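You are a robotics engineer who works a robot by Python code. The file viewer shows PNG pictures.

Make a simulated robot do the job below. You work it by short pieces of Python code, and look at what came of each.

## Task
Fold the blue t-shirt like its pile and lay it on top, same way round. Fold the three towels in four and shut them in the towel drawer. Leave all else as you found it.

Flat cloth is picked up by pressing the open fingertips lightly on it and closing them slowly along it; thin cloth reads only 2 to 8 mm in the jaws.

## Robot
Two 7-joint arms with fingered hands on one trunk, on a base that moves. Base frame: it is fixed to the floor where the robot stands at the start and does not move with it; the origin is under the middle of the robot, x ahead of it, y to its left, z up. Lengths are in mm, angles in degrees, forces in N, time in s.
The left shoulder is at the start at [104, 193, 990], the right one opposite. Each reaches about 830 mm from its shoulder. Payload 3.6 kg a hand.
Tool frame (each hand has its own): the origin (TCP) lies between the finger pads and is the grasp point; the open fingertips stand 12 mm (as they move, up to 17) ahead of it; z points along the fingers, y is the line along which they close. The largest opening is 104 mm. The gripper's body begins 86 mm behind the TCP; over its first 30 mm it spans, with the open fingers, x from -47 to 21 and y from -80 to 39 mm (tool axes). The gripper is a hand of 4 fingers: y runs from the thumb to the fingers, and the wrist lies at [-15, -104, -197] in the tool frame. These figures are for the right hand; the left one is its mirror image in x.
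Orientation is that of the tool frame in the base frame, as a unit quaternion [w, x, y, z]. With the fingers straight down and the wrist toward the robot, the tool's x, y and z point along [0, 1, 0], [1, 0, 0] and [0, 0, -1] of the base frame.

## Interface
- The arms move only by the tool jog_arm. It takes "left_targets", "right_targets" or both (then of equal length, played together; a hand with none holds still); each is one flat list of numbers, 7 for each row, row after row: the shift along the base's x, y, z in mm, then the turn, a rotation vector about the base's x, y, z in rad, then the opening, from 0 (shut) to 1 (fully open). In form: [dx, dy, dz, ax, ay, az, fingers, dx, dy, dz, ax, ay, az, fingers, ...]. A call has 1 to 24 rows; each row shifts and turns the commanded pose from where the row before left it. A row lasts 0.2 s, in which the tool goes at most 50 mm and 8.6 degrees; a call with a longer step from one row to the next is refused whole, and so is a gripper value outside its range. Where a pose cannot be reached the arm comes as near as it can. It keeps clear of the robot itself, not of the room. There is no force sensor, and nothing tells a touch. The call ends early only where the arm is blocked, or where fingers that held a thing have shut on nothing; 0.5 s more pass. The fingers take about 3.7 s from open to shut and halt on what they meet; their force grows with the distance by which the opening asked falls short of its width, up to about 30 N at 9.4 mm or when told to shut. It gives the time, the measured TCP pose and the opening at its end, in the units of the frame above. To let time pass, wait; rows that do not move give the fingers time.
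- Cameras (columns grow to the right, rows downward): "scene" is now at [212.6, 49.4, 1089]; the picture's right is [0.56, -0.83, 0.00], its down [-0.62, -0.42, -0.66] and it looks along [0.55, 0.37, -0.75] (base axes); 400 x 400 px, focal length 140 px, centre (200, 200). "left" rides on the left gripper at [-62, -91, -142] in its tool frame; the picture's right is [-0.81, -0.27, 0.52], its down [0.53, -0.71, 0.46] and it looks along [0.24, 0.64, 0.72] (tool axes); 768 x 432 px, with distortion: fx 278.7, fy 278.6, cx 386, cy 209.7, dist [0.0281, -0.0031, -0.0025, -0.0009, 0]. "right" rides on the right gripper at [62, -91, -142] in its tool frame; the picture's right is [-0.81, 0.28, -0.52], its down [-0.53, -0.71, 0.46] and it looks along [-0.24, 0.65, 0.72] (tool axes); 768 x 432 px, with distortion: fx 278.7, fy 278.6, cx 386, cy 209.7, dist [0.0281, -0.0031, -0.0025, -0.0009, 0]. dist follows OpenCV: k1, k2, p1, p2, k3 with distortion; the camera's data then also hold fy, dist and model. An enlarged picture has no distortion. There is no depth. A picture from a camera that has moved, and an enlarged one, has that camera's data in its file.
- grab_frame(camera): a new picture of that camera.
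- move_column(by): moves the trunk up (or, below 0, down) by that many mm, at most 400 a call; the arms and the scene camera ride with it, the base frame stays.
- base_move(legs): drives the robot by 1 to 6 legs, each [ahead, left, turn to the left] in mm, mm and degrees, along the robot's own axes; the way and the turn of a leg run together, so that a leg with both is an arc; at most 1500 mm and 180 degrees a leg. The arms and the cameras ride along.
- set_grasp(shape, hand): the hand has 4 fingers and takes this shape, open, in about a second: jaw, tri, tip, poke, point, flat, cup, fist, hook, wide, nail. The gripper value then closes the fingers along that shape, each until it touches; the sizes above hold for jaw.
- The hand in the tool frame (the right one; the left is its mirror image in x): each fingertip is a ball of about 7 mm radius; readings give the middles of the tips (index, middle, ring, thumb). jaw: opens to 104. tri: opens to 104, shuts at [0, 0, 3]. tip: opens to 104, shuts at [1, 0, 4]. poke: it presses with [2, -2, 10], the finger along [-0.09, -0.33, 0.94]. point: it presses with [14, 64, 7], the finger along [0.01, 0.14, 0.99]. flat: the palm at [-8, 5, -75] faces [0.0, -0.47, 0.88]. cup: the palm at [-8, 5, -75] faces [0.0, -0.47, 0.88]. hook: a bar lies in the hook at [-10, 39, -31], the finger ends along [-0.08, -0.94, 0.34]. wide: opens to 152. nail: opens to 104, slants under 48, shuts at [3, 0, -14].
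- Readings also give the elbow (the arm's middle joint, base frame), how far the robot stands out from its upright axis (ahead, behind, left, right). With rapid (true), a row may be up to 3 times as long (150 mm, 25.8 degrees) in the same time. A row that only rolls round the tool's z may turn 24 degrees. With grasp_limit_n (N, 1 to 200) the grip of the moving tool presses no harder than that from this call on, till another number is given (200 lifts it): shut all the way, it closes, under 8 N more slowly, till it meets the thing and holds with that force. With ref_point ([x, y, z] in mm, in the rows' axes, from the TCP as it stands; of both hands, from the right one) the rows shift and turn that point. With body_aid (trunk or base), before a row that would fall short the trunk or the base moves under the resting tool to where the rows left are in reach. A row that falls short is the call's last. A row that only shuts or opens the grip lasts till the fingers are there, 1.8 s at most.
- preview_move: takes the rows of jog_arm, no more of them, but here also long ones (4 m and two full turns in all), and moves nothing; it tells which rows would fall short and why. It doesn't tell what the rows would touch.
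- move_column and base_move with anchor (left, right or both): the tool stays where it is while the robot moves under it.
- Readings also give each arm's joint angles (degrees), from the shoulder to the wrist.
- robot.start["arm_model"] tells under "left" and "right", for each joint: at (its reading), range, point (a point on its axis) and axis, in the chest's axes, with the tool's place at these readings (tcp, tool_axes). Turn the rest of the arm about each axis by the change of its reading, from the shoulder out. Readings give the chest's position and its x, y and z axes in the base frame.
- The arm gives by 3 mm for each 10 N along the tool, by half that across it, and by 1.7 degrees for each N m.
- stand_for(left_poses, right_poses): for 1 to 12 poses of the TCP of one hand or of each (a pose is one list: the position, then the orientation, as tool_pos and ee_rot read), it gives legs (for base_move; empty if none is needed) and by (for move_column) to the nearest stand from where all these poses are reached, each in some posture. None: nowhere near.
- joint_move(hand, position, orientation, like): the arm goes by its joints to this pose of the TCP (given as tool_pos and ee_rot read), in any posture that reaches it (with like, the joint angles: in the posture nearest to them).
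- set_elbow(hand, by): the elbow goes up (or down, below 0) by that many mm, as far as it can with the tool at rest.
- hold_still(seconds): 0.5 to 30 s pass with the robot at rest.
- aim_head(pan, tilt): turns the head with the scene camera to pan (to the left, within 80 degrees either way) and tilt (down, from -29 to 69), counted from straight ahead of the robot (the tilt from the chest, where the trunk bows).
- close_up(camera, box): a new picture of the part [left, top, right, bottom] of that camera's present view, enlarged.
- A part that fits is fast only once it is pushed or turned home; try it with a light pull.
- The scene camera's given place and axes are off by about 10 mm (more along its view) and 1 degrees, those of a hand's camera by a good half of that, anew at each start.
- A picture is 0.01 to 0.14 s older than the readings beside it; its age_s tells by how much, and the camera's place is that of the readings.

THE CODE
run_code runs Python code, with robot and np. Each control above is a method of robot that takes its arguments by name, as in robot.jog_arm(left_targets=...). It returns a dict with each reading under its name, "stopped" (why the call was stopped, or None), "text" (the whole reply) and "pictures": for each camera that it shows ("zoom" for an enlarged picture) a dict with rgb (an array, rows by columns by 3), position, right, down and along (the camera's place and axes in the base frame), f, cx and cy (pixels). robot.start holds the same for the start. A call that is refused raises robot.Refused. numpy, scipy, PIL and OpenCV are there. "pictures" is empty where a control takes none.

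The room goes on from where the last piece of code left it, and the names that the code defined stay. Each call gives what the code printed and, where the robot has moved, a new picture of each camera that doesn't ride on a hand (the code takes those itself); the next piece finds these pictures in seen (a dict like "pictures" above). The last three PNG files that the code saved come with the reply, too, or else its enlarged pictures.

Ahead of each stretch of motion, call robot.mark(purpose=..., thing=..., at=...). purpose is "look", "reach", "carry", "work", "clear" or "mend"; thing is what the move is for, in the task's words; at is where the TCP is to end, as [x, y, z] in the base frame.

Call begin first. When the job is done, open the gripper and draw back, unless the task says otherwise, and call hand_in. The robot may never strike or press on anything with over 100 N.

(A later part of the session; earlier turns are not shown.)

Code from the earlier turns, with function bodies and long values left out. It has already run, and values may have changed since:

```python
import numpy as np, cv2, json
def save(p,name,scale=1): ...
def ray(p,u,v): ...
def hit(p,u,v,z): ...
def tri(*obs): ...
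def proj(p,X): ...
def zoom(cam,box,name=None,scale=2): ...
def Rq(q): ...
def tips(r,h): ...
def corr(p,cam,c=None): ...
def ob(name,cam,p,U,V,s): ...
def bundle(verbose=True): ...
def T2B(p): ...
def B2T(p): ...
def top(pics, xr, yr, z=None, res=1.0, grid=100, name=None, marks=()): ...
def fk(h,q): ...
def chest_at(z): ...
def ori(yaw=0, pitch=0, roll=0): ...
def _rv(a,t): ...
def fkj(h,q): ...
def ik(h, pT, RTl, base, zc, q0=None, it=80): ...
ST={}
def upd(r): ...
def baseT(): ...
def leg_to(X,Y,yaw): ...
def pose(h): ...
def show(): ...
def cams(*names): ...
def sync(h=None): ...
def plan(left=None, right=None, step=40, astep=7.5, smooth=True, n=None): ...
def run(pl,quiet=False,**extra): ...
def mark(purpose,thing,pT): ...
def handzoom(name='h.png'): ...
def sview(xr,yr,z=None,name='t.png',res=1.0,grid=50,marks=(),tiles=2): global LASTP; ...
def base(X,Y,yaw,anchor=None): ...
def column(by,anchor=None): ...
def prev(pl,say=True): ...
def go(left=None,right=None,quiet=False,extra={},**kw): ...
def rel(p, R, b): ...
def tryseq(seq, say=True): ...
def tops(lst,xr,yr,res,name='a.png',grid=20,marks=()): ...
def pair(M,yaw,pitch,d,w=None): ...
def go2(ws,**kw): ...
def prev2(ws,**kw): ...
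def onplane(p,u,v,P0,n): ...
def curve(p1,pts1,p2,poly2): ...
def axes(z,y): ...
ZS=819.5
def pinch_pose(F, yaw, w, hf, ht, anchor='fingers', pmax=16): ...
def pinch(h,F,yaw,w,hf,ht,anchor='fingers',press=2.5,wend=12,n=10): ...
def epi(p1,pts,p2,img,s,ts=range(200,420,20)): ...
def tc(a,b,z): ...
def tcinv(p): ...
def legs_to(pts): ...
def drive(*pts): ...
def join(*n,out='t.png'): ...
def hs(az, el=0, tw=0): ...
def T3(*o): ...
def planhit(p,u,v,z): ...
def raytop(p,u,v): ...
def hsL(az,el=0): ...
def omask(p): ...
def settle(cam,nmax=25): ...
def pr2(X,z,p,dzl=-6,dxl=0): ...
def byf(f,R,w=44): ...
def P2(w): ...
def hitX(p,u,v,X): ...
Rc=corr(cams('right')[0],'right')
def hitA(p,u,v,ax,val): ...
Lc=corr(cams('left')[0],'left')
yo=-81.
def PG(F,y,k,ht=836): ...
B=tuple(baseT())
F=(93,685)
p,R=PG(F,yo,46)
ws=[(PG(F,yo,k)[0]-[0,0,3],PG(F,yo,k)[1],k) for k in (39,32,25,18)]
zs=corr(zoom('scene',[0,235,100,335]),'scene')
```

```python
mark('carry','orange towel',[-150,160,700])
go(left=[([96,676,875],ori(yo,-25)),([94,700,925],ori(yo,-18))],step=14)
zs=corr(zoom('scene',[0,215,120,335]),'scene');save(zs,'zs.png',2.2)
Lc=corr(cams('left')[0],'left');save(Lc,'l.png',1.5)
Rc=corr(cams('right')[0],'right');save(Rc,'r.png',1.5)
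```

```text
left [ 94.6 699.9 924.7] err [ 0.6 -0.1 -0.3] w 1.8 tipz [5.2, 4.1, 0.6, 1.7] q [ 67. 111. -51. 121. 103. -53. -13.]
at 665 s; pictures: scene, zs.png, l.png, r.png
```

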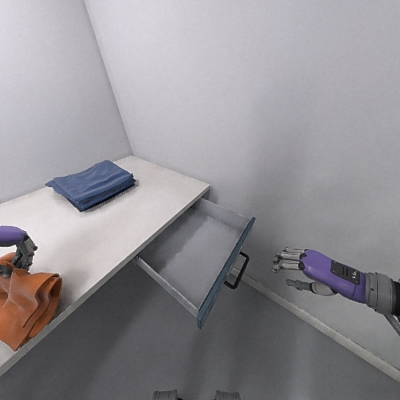

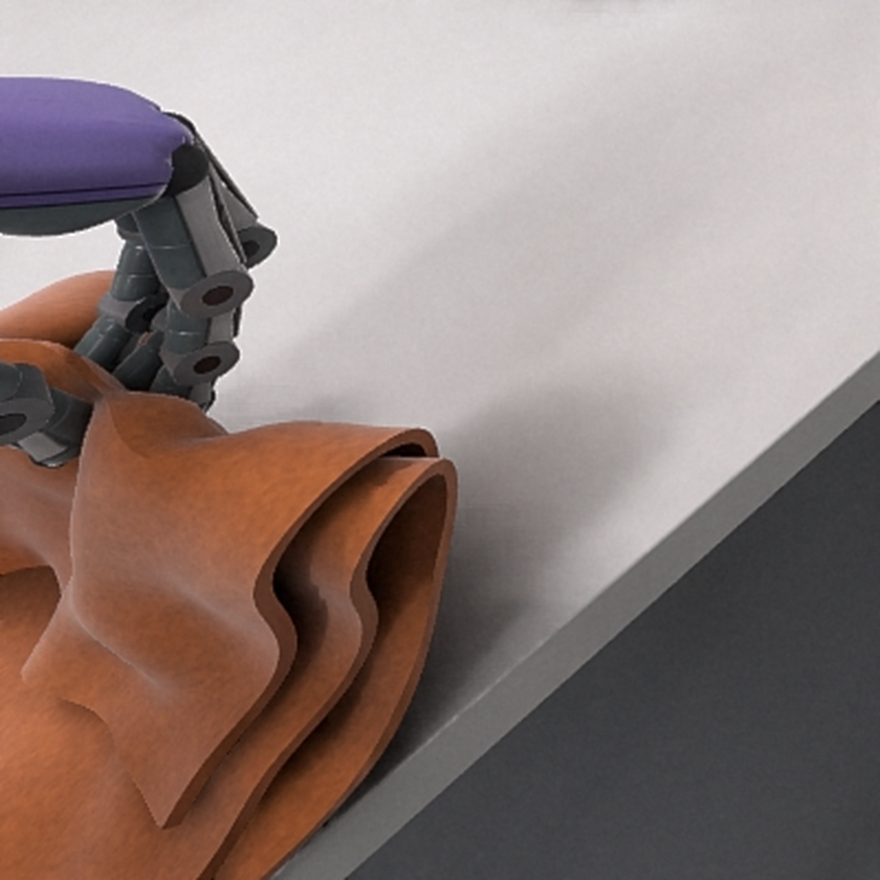

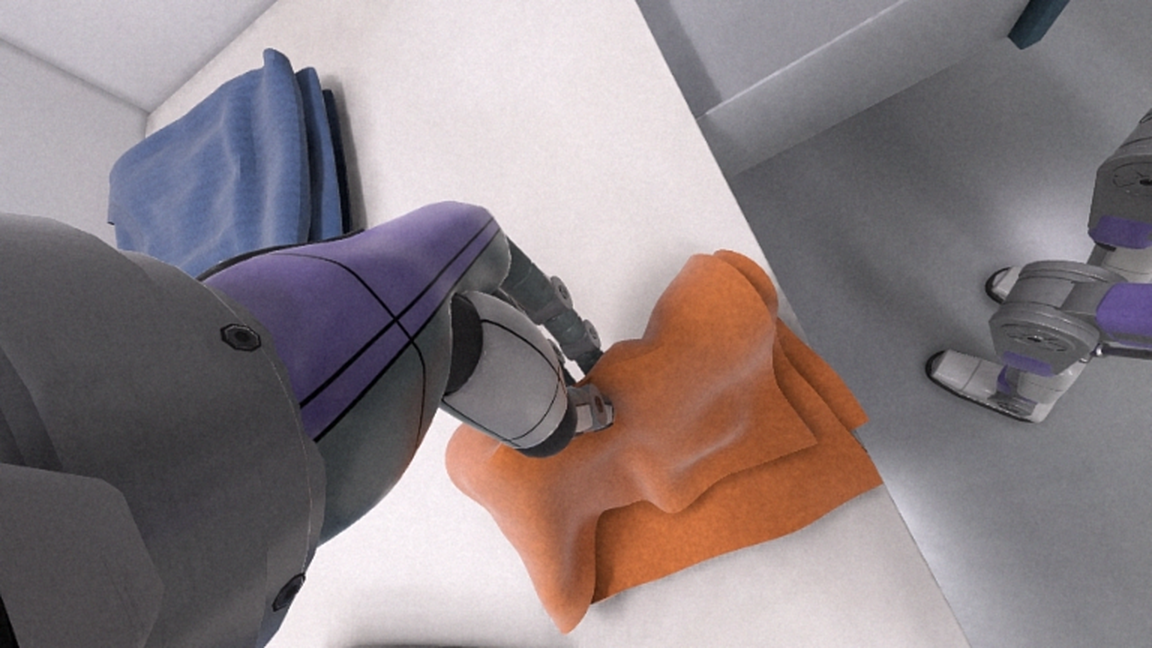

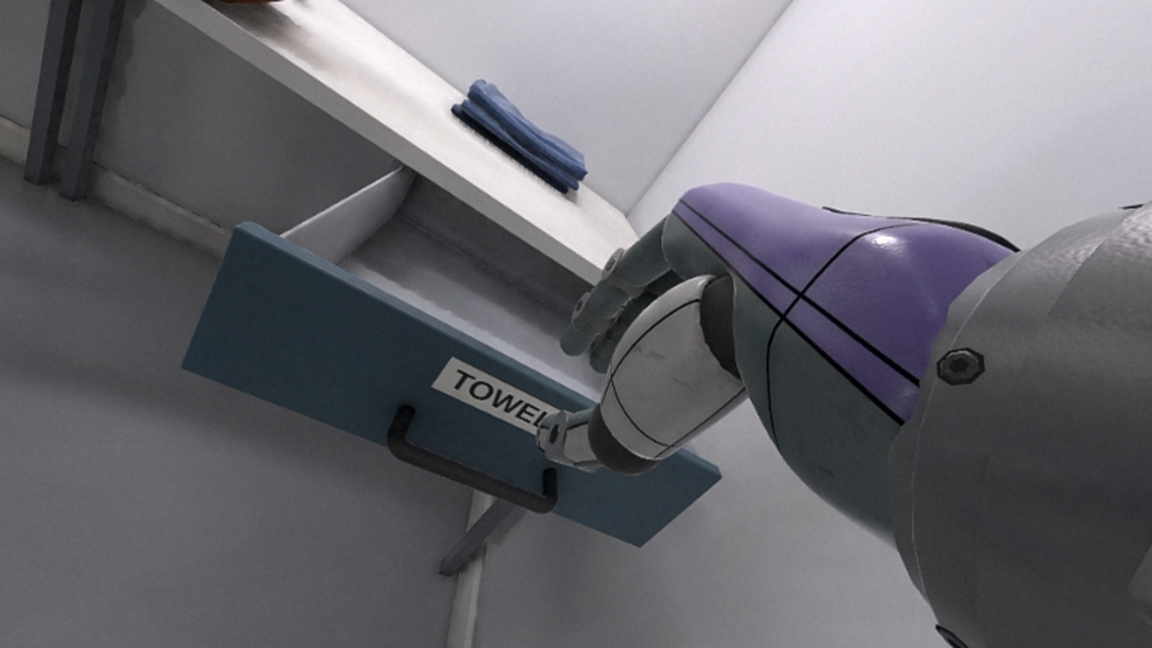

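```python
go(left=[([92,700,985],ori(yo,-14)),([88,640,1020],ori(-85,-12)),([80,560,1022],ori(-88,-12))],step=16)
zs=corr(zoom('scene',[0,170,130,300]),'scene');save(zs,'zs.png',2.4)
Lc=corr(cams('left')[0],'left');save(Lc,'l.png',1.5)
```

```text
left [  81.   560.3 1021.8] err [ 1.   0.3 -0.2] w 1.5 tipz [5.2, 4.1, 0.6, 2.2] q [ 78.  71. -22. 113.  88. -95.   1.]
at 670 s; pictures: scene, zs.png, l.png
```

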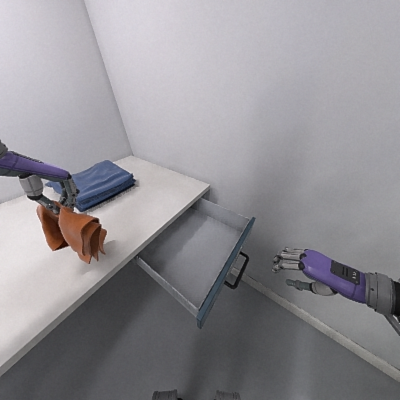

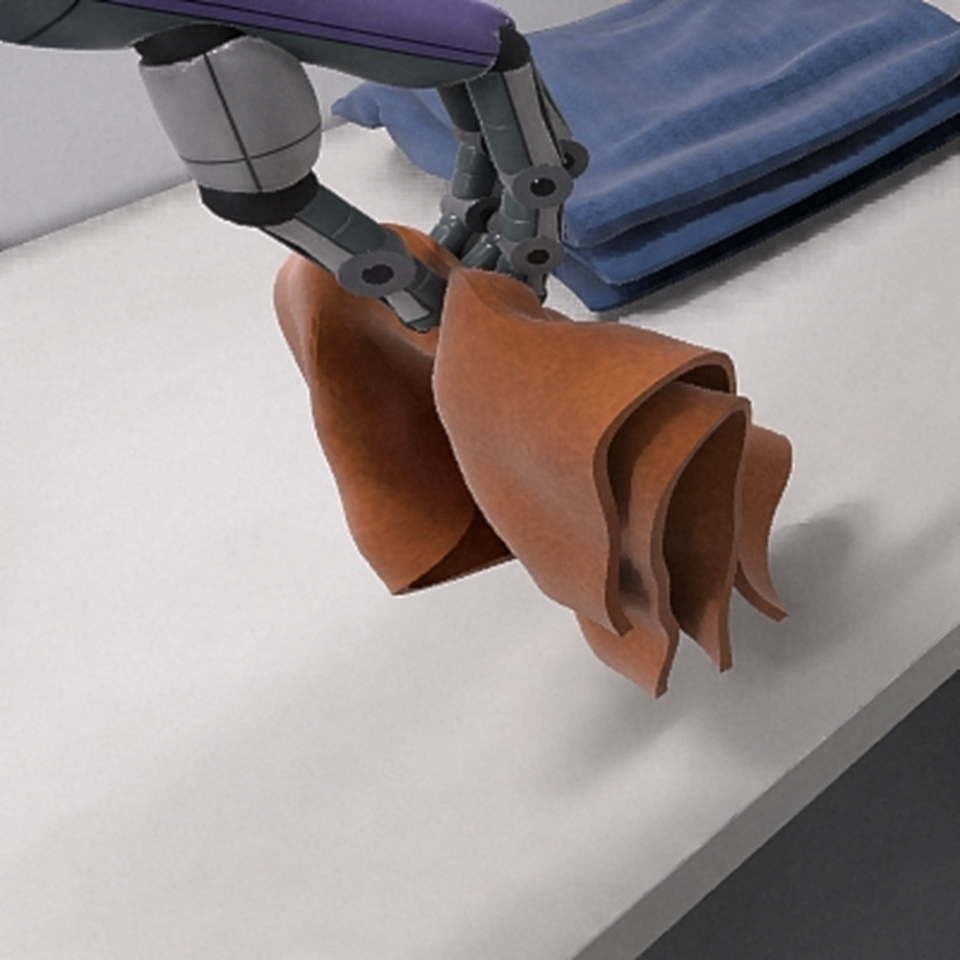

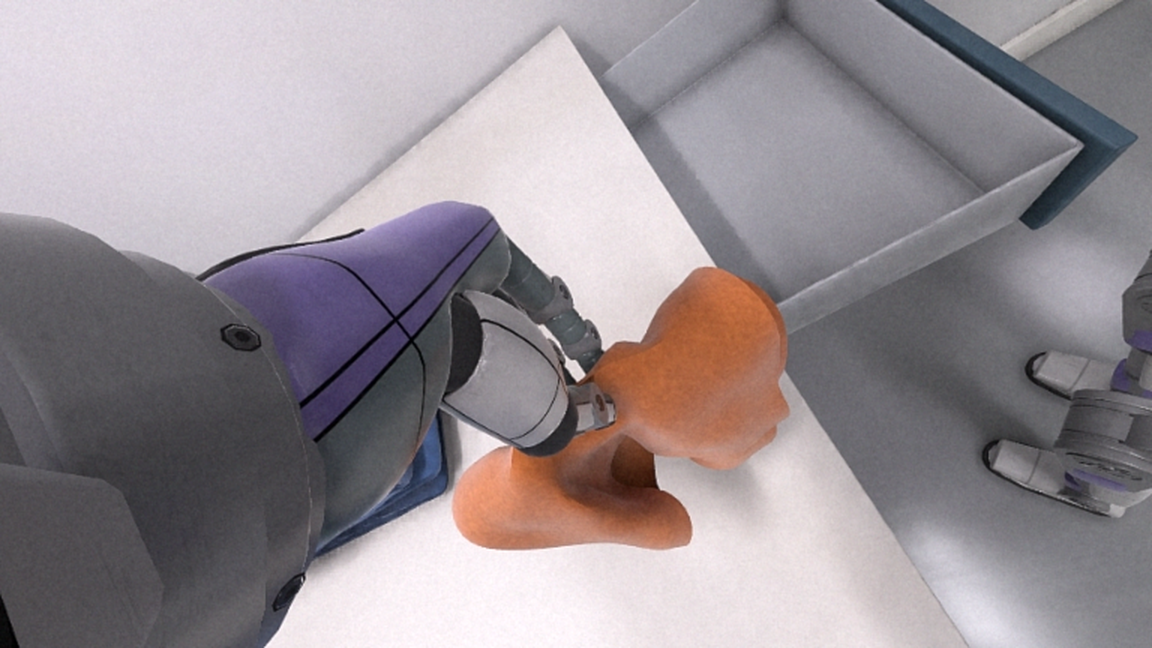

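```python
def layseq(X,Yend,zf,drag):
    # hang start, touch, drag, lay
    Y0=Yend+125+drag
    return [([X,Y0+15,945],ori(-90,-12)),([X,Y0,zf+150],ori(-90,-14)),([X,Y0-drag*0.6,zf+122],ori(-90,-18)),([X,Yend+75,zf+92],ori(-90,-20)),([X,Yend+25,zf+52],ori(-90,-16)),([X,Yend,zf+26],ori(-90,-12))]
W=layseq(-150,165,672,100)
for B in [tuple(baseT()),(-440,735,-68),(-420,735,-72)]:
    print(B);tryseq([(B,w,None) for w in W])
print([ik('left',*W[i],(-440,735,-68),1156) for i in (0,-1)])
```

```text
(np.float64(-440.34759059429604), np.float64(734.9675975563808), np.float64(-55.15))
left hand would fall short: row 6 (row 6: the arm is stretched; short by 21.0 mm and 2.0 degrees; the last pose is in reach with the trunk moved by -150.0 mm; with body_aid the robot looks for a place from which the rows are in reach)
(-440, 735, -68)
every row is in reach
(-420, 735, -72)
every row is in reach
[(0.0, array([111.,  60., -77., 134.,  71., -81.,  52.]), array([  71.,  667., 1126.])), (0.0, array([ 83.,   9., -57.,  48.,  43., -58.,  11.]), array([-112.,  509.,  971.]))]
at 673 s; pictures: scene
```

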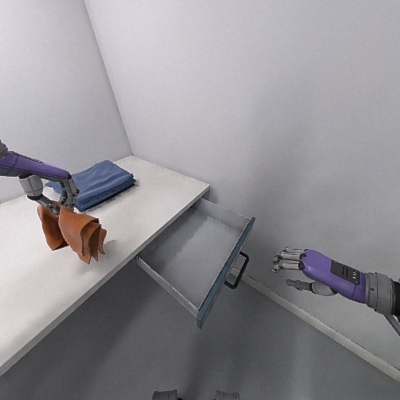

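```python
drive((-440,735,-68))
go(left=[([-100,420,1005],ori(-93,-12)),([-150,400,930],ori(-90,-12)),([-150,392,835],ori(-90,-14))],step=22)
zs=corr(zoom('scene',[100,190,240,330]),'scene');save(zs,'zs.png',2.4)
Rc=corr(cams('right')[0],'right');save(Rc,'r.png',1.5)
Lc=corr(cams('left')[0],'left');save(Lc,'l.png',1.5)
```

```text
left [  29.   448.7 1021.6] y [-0.18 -0.96 -0.21] z [ 0.04  0.21 -0.98] w 1.2 q [ 78.  71. -22. 113.  88. -95.   1.] el [  75.  756. 1092.]
right [-518.3  328.7  879. ] y [ 0.84 -0.27  0.47] z [ 0.45 -0.14 -0.88] w 28.8 q [ 38. 106. -56. 134.  53.  20.  10.] el [-871.  473. 1214.]
base [-439.5  736.   -67.8] chest z 1156.8 t 674.3
None [510.0, 260.0, 560.0, 570.0]
left [-149.8  392.   834.8] err [ 0.2  0.  -0.2] w 1.2 tipz [5.5, 4.5, 0.8, 2.2] q [ 71.  49. -52. 126.  49. -87.  40.]
at 680 s; pictures: scene, zs.png, r.png, l.png
```

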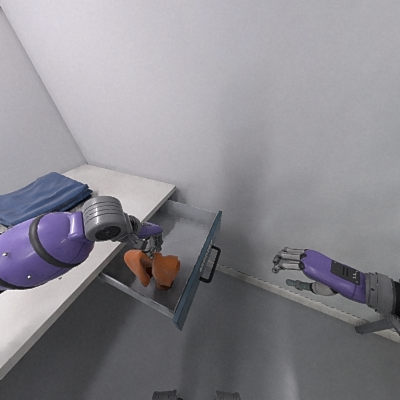

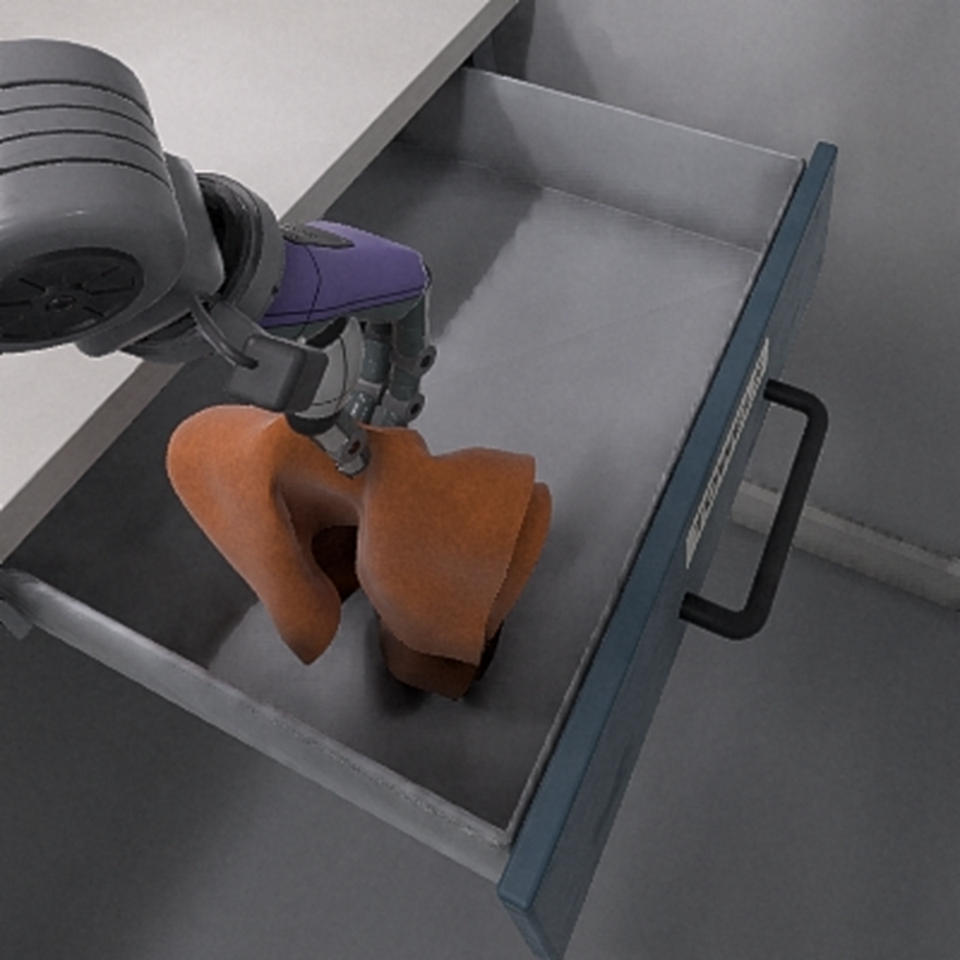

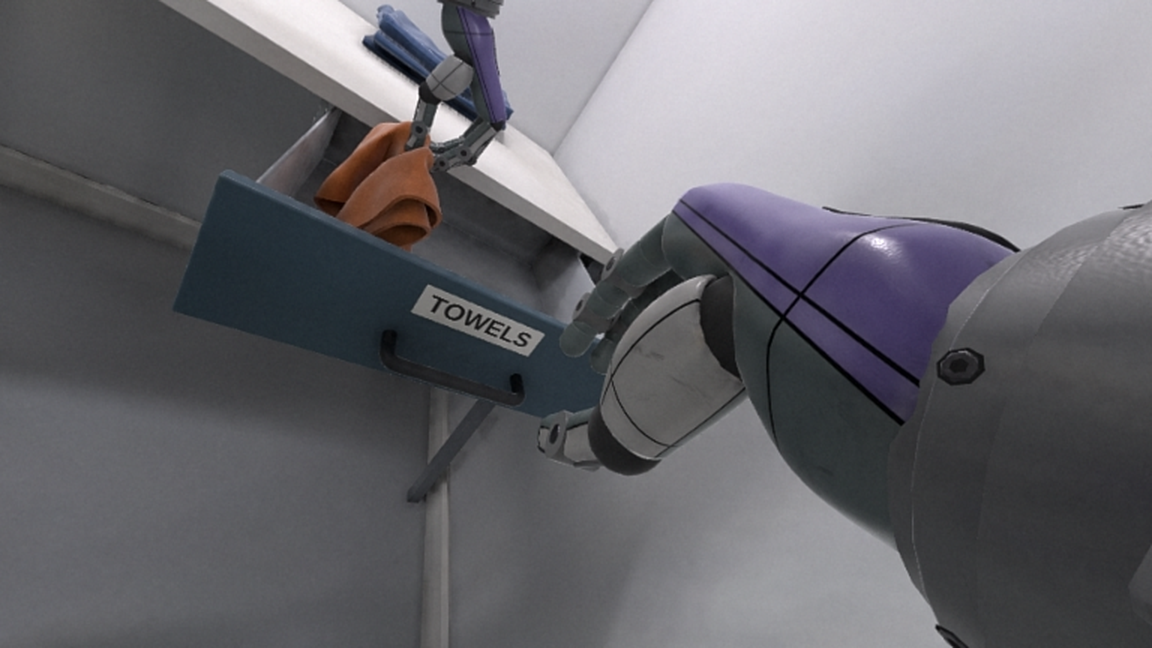

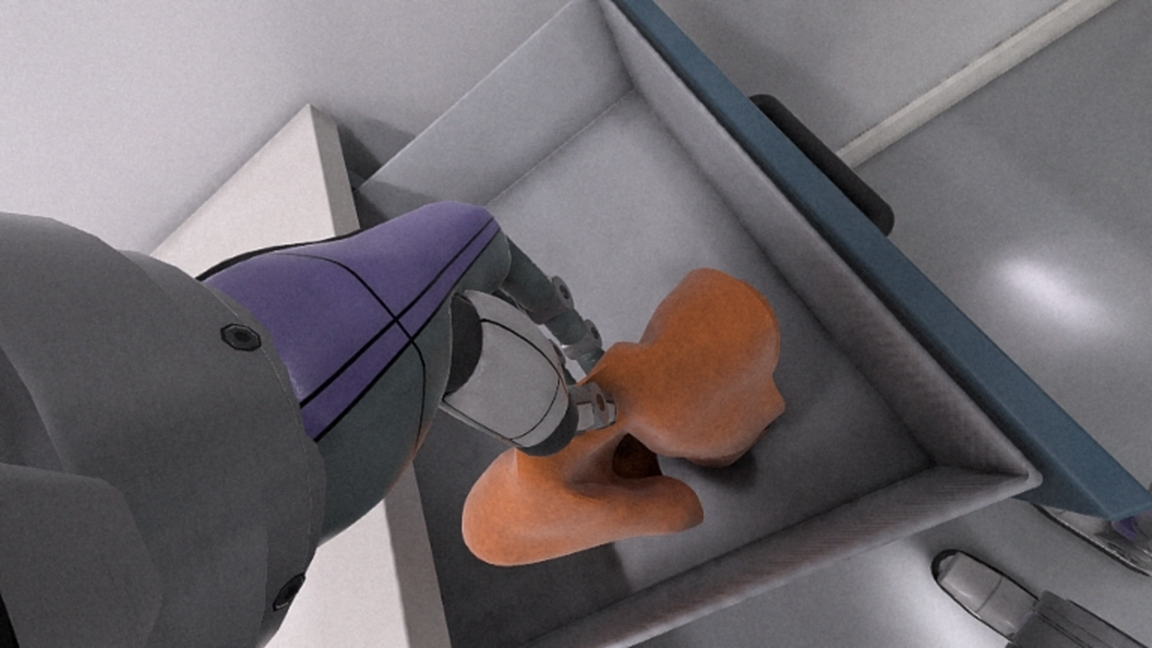

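```python
W=[([-150,350,812],ori(-90,-18)),([-150,295,790],ori(-90,-24)),([-150,240,758],ori(-90,-26)),([-150,195,722],ori(-90,-24)),([-150,178,700],ori(-90,-18))]
go(left=W,step=14)
zs=corr(zoom('scene',[110,180,230,300]),'scene');save(zs,'zs.png',2.4)
Lc=corr(cams('left')[0],'left');save(Lc,'l.png',1.5)
```

```text
left [-150.4  177.8  700.3] err [-0.4 -0.2  0.3] w 1.0 tipz [5.5, 4.5, 0.8, 3.3] q [ 85.   7. -59.  44.  46. -63.   9.]
at 684 s; pictures: scene, zs.png, l.png
```

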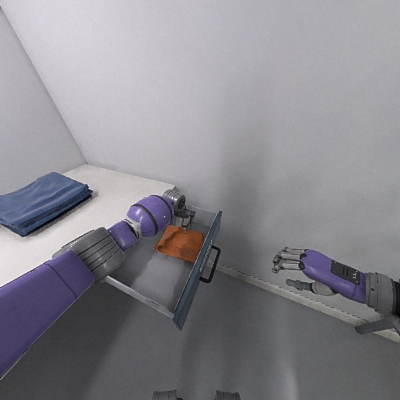

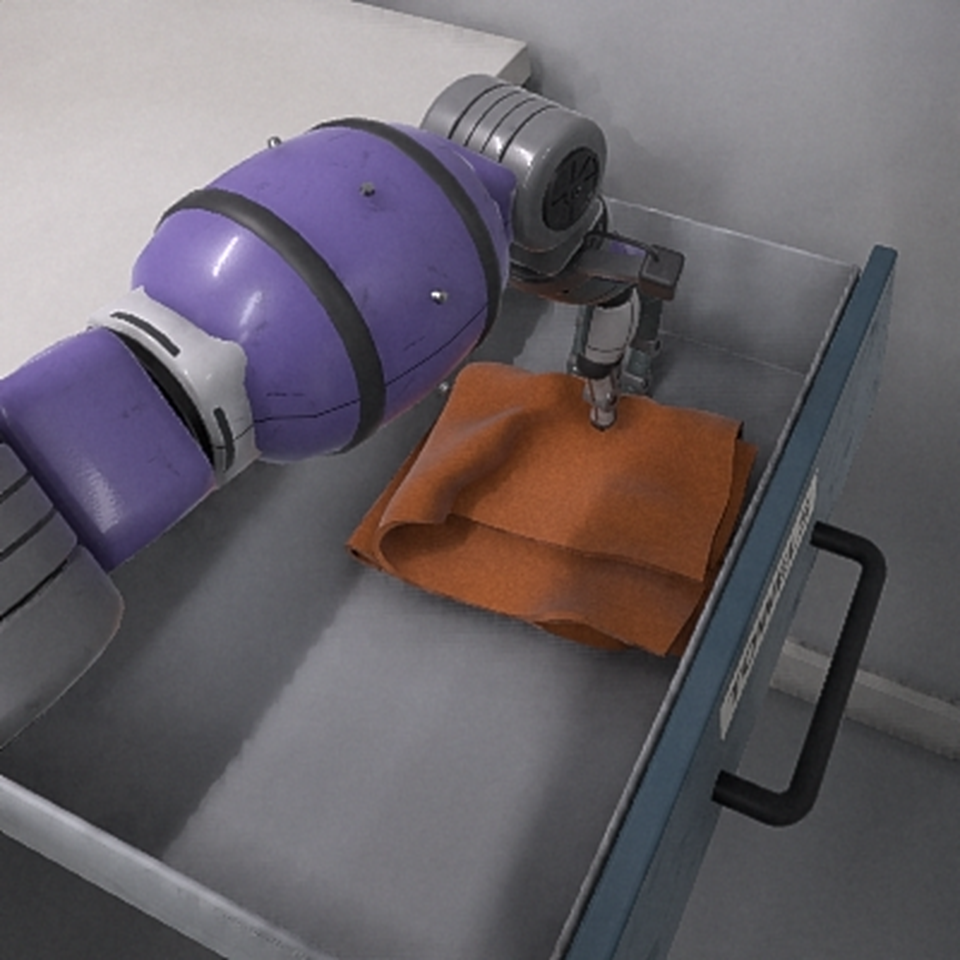

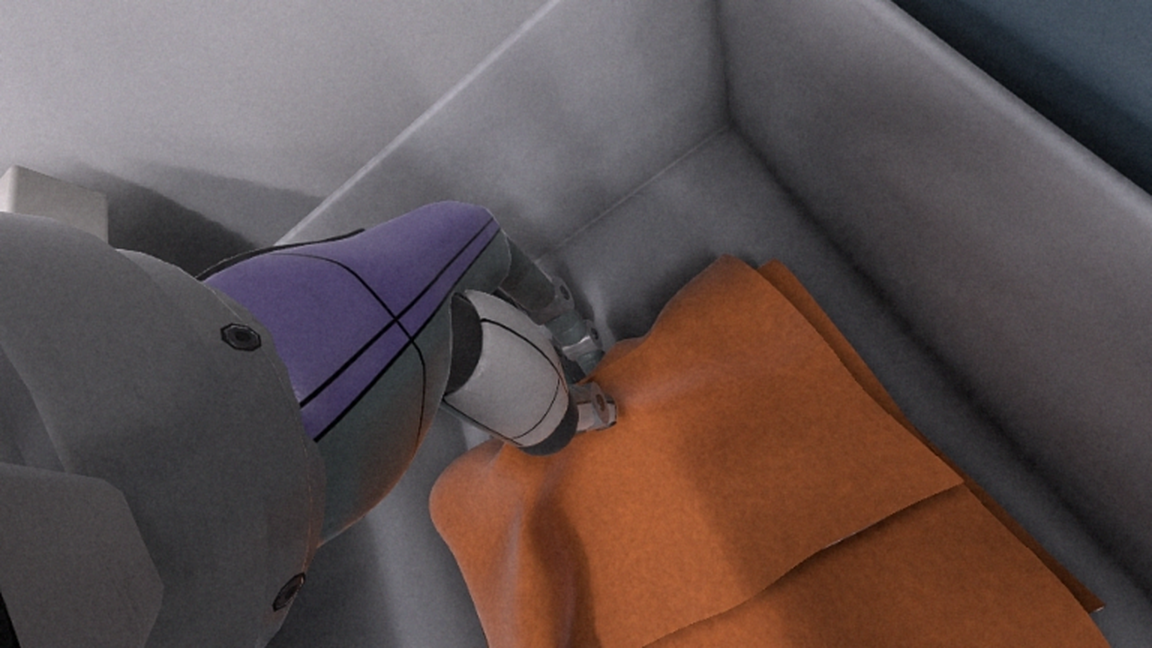

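```python
go(left=[([-150,164,693],ori(-90,-12))],n=2,quiet=True)
go(left=[([-150,160,694],ori(-90,-12),26)],n=5,quiet=True)
mark('clear','orange towel',[-140,300,930])
go(left=[([-150,152,735],ori(-90,-6),34),([-148,200,830],ori(-90,-2),42),([-120,380,960],ori(-90,0),46)],step=28)
sview((-300,20),(60,520),z=690,res=0.6,grid=20)
zs=corr(zoom('scene',[130,200,230,300]),'scene');save(zs,'zs.png',2.4)
Lc=corr(cams('left')[0],'left');save(Lc,'l.png',1.5)
```

```text
left [-121.8  380.   959.8] err [-1.8 -0.  -0.2] w 44.0 tipz [4.3, 3.6, -0.1, 3.2] q [ 78.  57. -39. 135.  58. -87.  40.]
at 691 s; pictures: scene, t.png, zs.png, l.png
```

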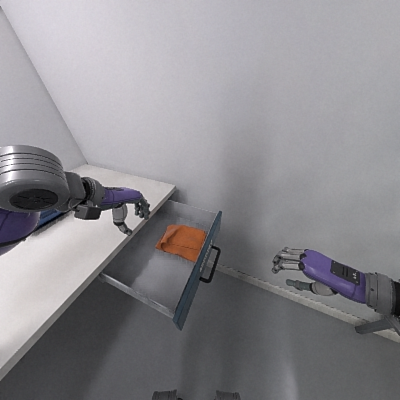

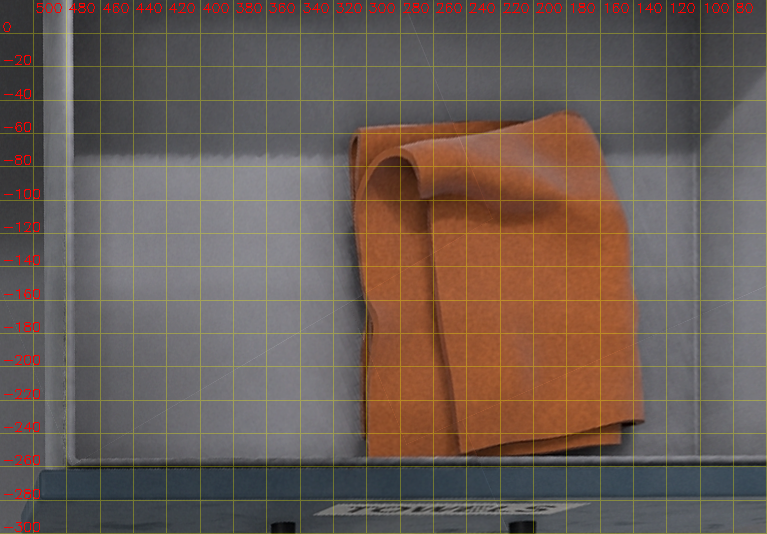

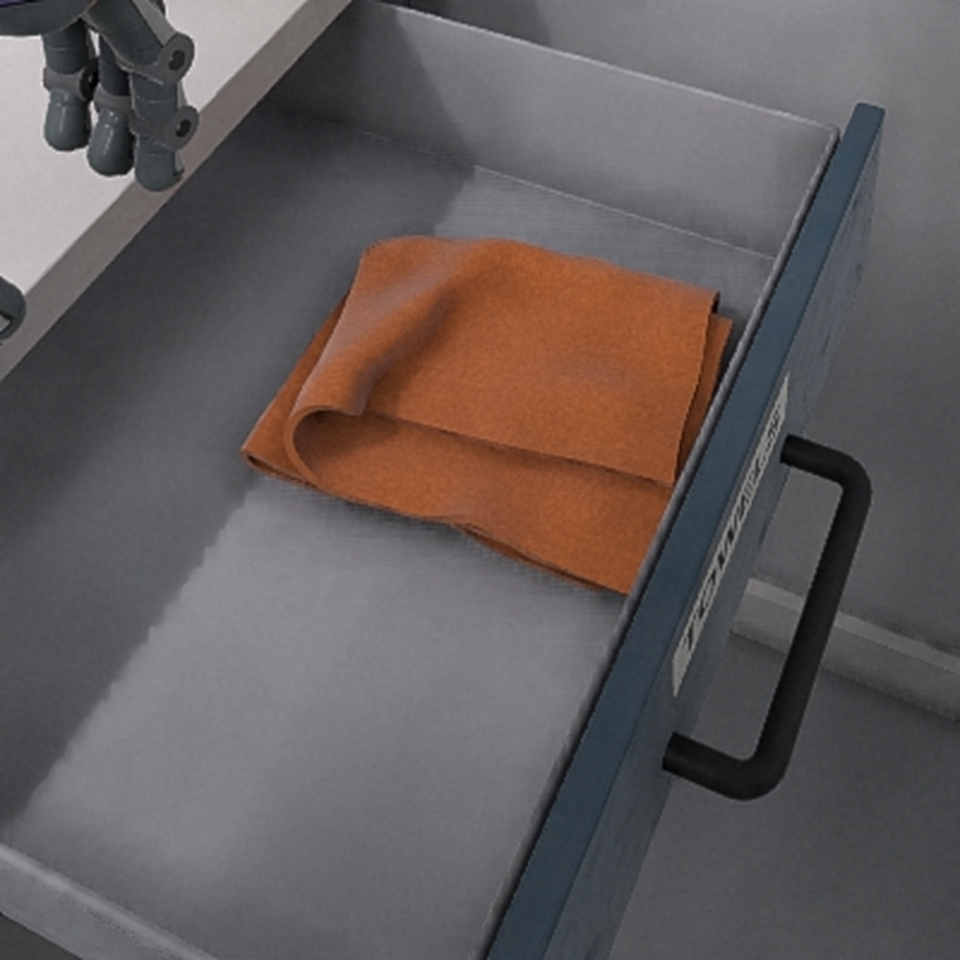

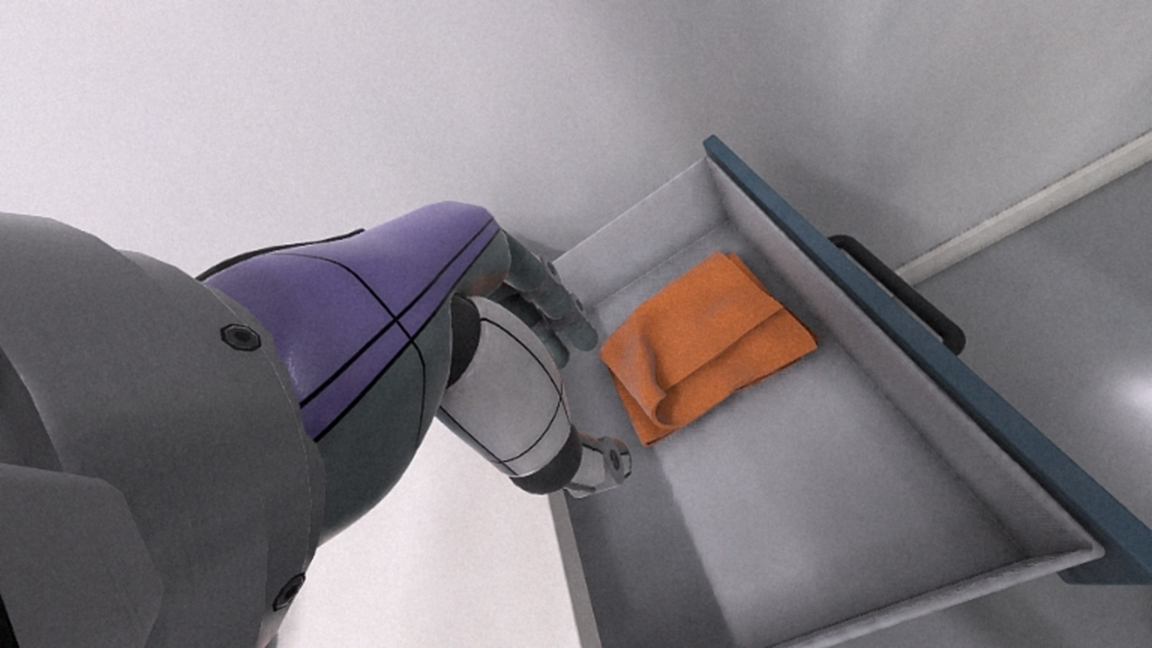

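```python
zs=corr(zoom('scene',[150,215,215,280]),'scene');save(zs,'zs.png',2.5)
zl=corr(zoom('left',[385,155,560,305]),'left');save(zl,'zl.png',2)
```

```text
at 691 s; pictures: zs.png, zl.png
```

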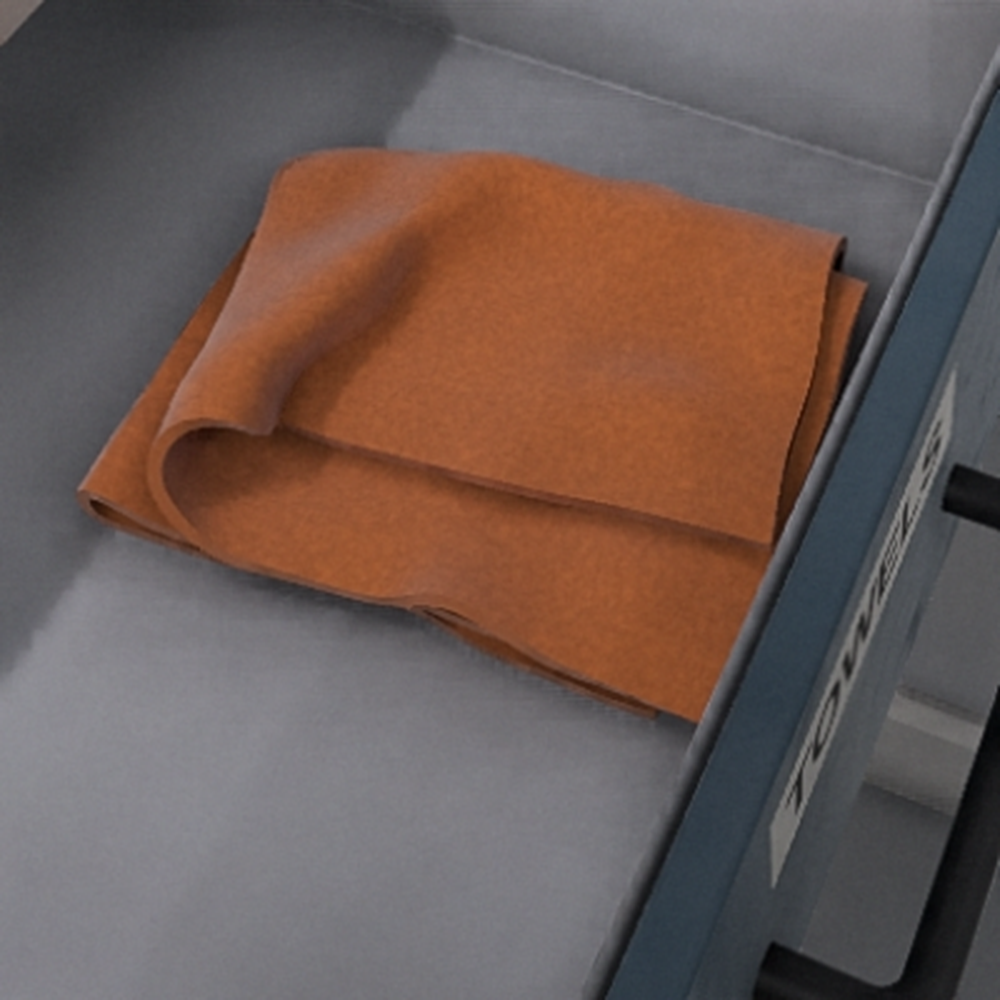

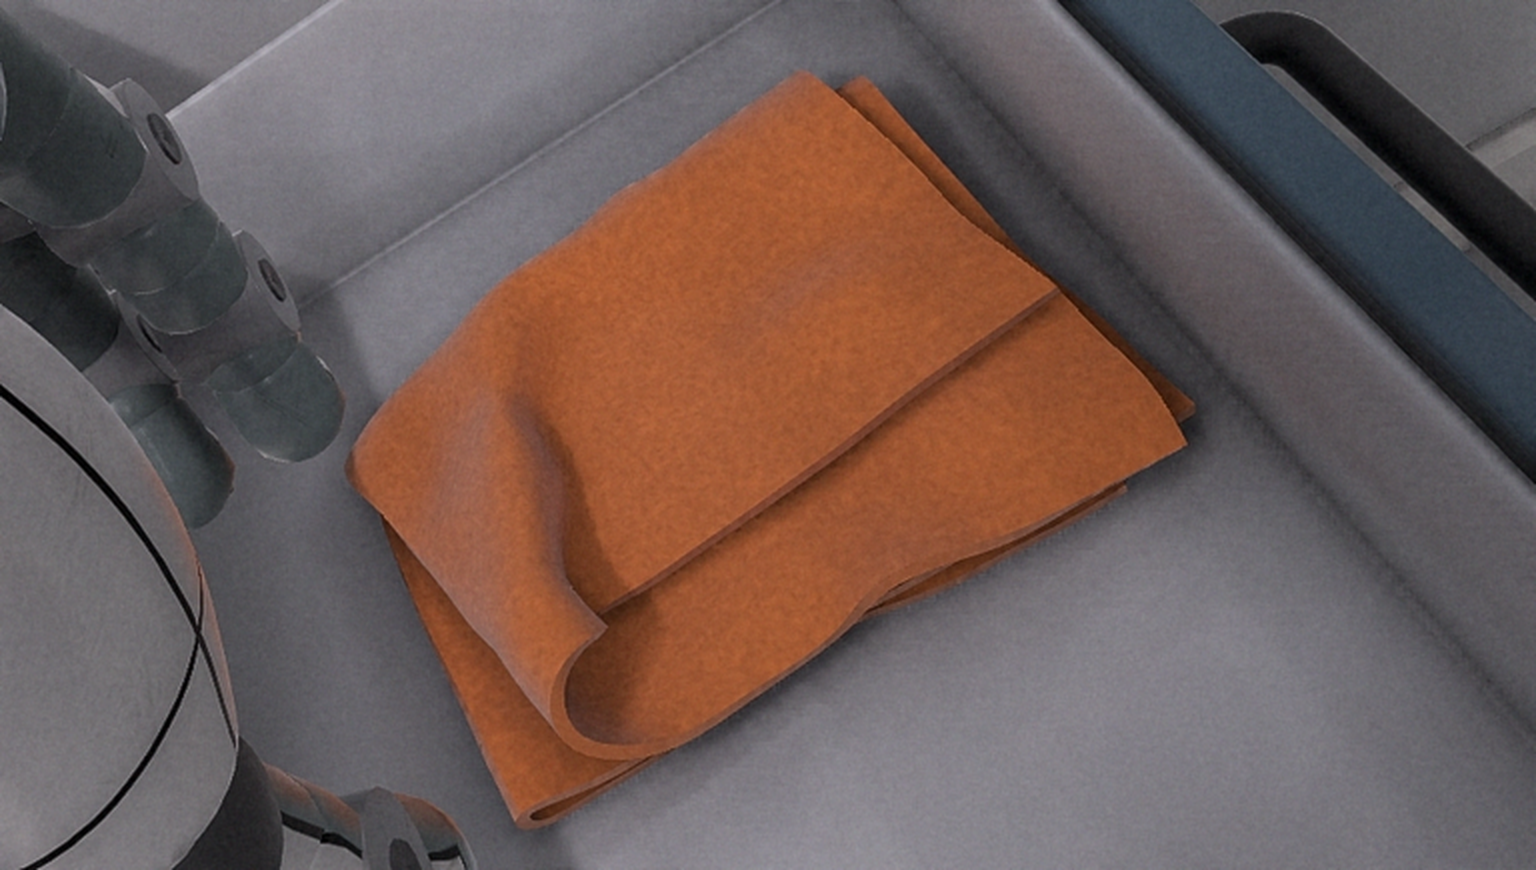

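```python
import inspect
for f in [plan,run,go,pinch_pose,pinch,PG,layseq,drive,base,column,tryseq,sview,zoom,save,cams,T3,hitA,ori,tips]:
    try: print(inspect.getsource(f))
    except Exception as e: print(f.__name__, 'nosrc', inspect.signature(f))
show()
```

```text
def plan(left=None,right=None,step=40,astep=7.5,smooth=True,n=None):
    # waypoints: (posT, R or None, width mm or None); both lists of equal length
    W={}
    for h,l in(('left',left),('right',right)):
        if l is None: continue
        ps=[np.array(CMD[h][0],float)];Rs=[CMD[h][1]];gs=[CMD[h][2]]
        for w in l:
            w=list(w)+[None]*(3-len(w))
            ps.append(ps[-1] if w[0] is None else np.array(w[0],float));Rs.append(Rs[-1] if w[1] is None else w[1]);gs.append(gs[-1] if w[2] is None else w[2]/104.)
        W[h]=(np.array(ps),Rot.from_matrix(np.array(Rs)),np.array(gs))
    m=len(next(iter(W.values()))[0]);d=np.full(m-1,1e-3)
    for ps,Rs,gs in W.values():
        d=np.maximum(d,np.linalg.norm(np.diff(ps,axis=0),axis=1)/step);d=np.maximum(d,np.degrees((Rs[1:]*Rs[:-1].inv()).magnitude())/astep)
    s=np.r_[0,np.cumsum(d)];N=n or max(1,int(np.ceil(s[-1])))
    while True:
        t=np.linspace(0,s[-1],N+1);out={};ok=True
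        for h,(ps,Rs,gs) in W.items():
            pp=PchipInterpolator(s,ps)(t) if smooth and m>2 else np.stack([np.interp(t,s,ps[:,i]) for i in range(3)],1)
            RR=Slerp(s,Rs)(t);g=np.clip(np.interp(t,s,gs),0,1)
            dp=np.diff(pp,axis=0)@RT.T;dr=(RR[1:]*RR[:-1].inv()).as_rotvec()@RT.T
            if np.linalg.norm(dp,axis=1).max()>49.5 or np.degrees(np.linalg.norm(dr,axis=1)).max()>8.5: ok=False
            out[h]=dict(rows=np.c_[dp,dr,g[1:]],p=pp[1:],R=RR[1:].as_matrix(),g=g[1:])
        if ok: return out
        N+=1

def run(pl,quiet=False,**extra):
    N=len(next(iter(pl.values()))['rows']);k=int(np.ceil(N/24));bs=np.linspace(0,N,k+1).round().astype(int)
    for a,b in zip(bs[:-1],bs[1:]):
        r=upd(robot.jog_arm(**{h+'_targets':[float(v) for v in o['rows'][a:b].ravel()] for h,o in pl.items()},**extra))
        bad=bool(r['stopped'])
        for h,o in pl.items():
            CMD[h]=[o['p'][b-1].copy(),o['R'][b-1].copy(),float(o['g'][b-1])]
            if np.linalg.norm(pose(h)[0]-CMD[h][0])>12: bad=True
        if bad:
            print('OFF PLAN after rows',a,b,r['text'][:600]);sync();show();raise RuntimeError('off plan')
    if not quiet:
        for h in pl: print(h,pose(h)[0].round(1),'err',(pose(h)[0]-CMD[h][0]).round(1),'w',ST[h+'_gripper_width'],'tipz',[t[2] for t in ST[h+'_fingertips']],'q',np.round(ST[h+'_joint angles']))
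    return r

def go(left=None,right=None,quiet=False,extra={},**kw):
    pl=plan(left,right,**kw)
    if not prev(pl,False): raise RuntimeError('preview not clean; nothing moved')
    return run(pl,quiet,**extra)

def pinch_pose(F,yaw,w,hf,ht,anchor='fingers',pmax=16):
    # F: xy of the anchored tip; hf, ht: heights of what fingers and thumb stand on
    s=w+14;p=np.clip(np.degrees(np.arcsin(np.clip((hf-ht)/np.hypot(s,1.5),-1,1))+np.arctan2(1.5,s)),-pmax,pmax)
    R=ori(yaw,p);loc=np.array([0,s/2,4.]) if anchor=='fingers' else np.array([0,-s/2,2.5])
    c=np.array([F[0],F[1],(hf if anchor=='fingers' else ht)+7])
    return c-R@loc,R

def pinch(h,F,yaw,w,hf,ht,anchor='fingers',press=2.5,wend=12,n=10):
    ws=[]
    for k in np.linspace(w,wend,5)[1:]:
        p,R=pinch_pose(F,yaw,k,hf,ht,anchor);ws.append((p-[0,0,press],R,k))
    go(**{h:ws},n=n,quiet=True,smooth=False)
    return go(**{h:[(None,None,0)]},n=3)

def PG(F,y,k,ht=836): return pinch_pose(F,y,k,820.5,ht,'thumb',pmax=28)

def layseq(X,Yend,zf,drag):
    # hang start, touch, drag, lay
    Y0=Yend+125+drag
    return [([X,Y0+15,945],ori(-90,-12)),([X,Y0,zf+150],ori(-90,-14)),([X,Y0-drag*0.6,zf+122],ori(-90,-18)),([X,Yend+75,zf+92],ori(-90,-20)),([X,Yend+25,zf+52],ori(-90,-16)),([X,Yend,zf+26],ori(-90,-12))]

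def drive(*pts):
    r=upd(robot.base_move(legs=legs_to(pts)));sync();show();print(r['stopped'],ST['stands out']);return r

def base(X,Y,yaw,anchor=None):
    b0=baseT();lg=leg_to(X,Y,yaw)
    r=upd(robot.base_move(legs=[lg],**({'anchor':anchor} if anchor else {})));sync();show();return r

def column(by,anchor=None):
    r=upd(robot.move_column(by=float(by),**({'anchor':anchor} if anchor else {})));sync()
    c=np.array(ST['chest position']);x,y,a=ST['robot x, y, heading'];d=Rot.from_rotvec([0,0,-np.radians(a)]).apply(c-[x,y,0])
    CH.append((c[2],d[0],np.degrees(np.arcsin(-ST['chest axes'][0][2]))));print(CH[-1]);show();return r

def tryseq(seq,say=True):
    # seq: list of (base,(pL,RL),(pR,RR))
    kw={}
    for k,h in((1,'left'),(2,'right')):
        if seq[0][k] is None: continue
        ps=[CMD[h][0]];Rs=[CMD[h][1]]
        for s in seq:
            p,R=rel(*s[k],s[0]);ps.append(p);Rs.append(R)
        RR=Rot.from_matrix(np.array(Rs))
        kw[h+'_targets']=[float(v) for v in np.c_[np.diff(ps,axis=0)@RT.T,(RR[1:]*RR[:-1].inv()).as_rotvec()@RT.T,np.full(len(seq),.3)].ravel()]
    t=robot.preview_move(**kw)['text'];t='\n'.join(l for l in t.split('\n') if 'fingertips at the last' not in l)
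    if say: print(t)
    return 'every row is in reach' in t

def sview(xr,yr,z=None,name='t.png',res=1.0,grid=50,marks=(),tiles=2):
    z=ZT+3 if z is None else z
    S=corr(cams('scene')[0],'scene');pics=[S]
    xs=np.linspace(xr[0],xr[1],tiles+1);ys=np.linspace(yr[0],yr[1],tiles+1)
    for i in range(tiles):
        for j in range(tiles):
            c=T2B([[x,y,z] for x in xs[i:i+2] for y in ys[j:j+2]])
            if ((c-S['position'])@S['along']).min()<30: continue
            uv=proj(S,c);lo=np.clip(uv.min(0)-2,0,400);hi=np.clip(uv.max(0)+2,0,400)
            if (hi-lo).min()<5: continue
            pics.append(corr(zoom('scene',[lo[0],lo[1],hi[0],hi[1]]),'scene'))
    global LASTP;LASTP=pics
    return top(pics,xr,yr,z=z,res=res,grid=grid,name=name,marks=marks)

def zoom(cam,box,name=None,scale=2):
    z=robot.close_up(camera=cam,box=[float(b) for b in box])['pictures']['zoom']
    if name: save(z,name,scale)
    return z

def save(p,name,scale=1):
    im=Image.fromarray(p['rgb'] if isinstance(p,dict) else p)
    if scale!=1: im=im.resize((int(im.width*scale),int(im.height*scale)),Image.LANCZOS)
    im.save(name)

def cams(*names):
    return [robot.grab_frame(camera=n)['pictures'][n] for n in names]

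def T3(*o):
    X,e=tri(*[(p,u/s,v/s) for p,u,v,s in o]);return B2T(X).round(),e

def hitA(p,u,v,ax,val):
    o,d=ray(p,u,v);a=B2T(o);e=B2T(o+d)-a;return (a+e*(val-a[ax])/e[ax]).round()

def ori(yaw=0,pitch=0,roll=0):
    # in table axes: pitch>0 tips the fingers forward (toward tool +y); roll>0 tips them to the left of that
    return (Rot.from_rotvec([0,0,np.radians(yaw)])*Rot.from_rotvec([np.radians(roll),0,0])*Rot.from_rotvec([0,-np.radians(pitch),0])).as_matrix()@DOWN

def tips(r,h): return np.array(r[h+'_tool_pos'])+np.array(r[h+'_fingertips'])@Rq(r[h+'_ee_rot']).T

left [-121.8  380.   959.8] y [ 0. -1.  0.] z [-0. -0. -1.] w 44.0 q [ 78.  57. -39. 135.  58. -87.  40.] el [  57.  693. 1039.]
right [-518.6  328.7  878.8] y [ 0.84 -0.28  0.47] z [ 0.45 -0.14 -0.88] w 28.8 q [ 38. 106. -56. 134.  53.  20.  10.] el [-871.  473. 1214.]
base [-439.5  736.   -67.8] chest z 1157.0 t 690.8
at 691 s; pictures: none, as the robot has not moved
```

```python
s,l,r=cams('scene','left','right')
save(s,'s.png',2);save(l,'l.png',1.5)
sview((-300,20),(60,520),z=690,res=0.6,grid=20)
```

```text
at 691 s; pictures: s.png, l.png, t.png
```

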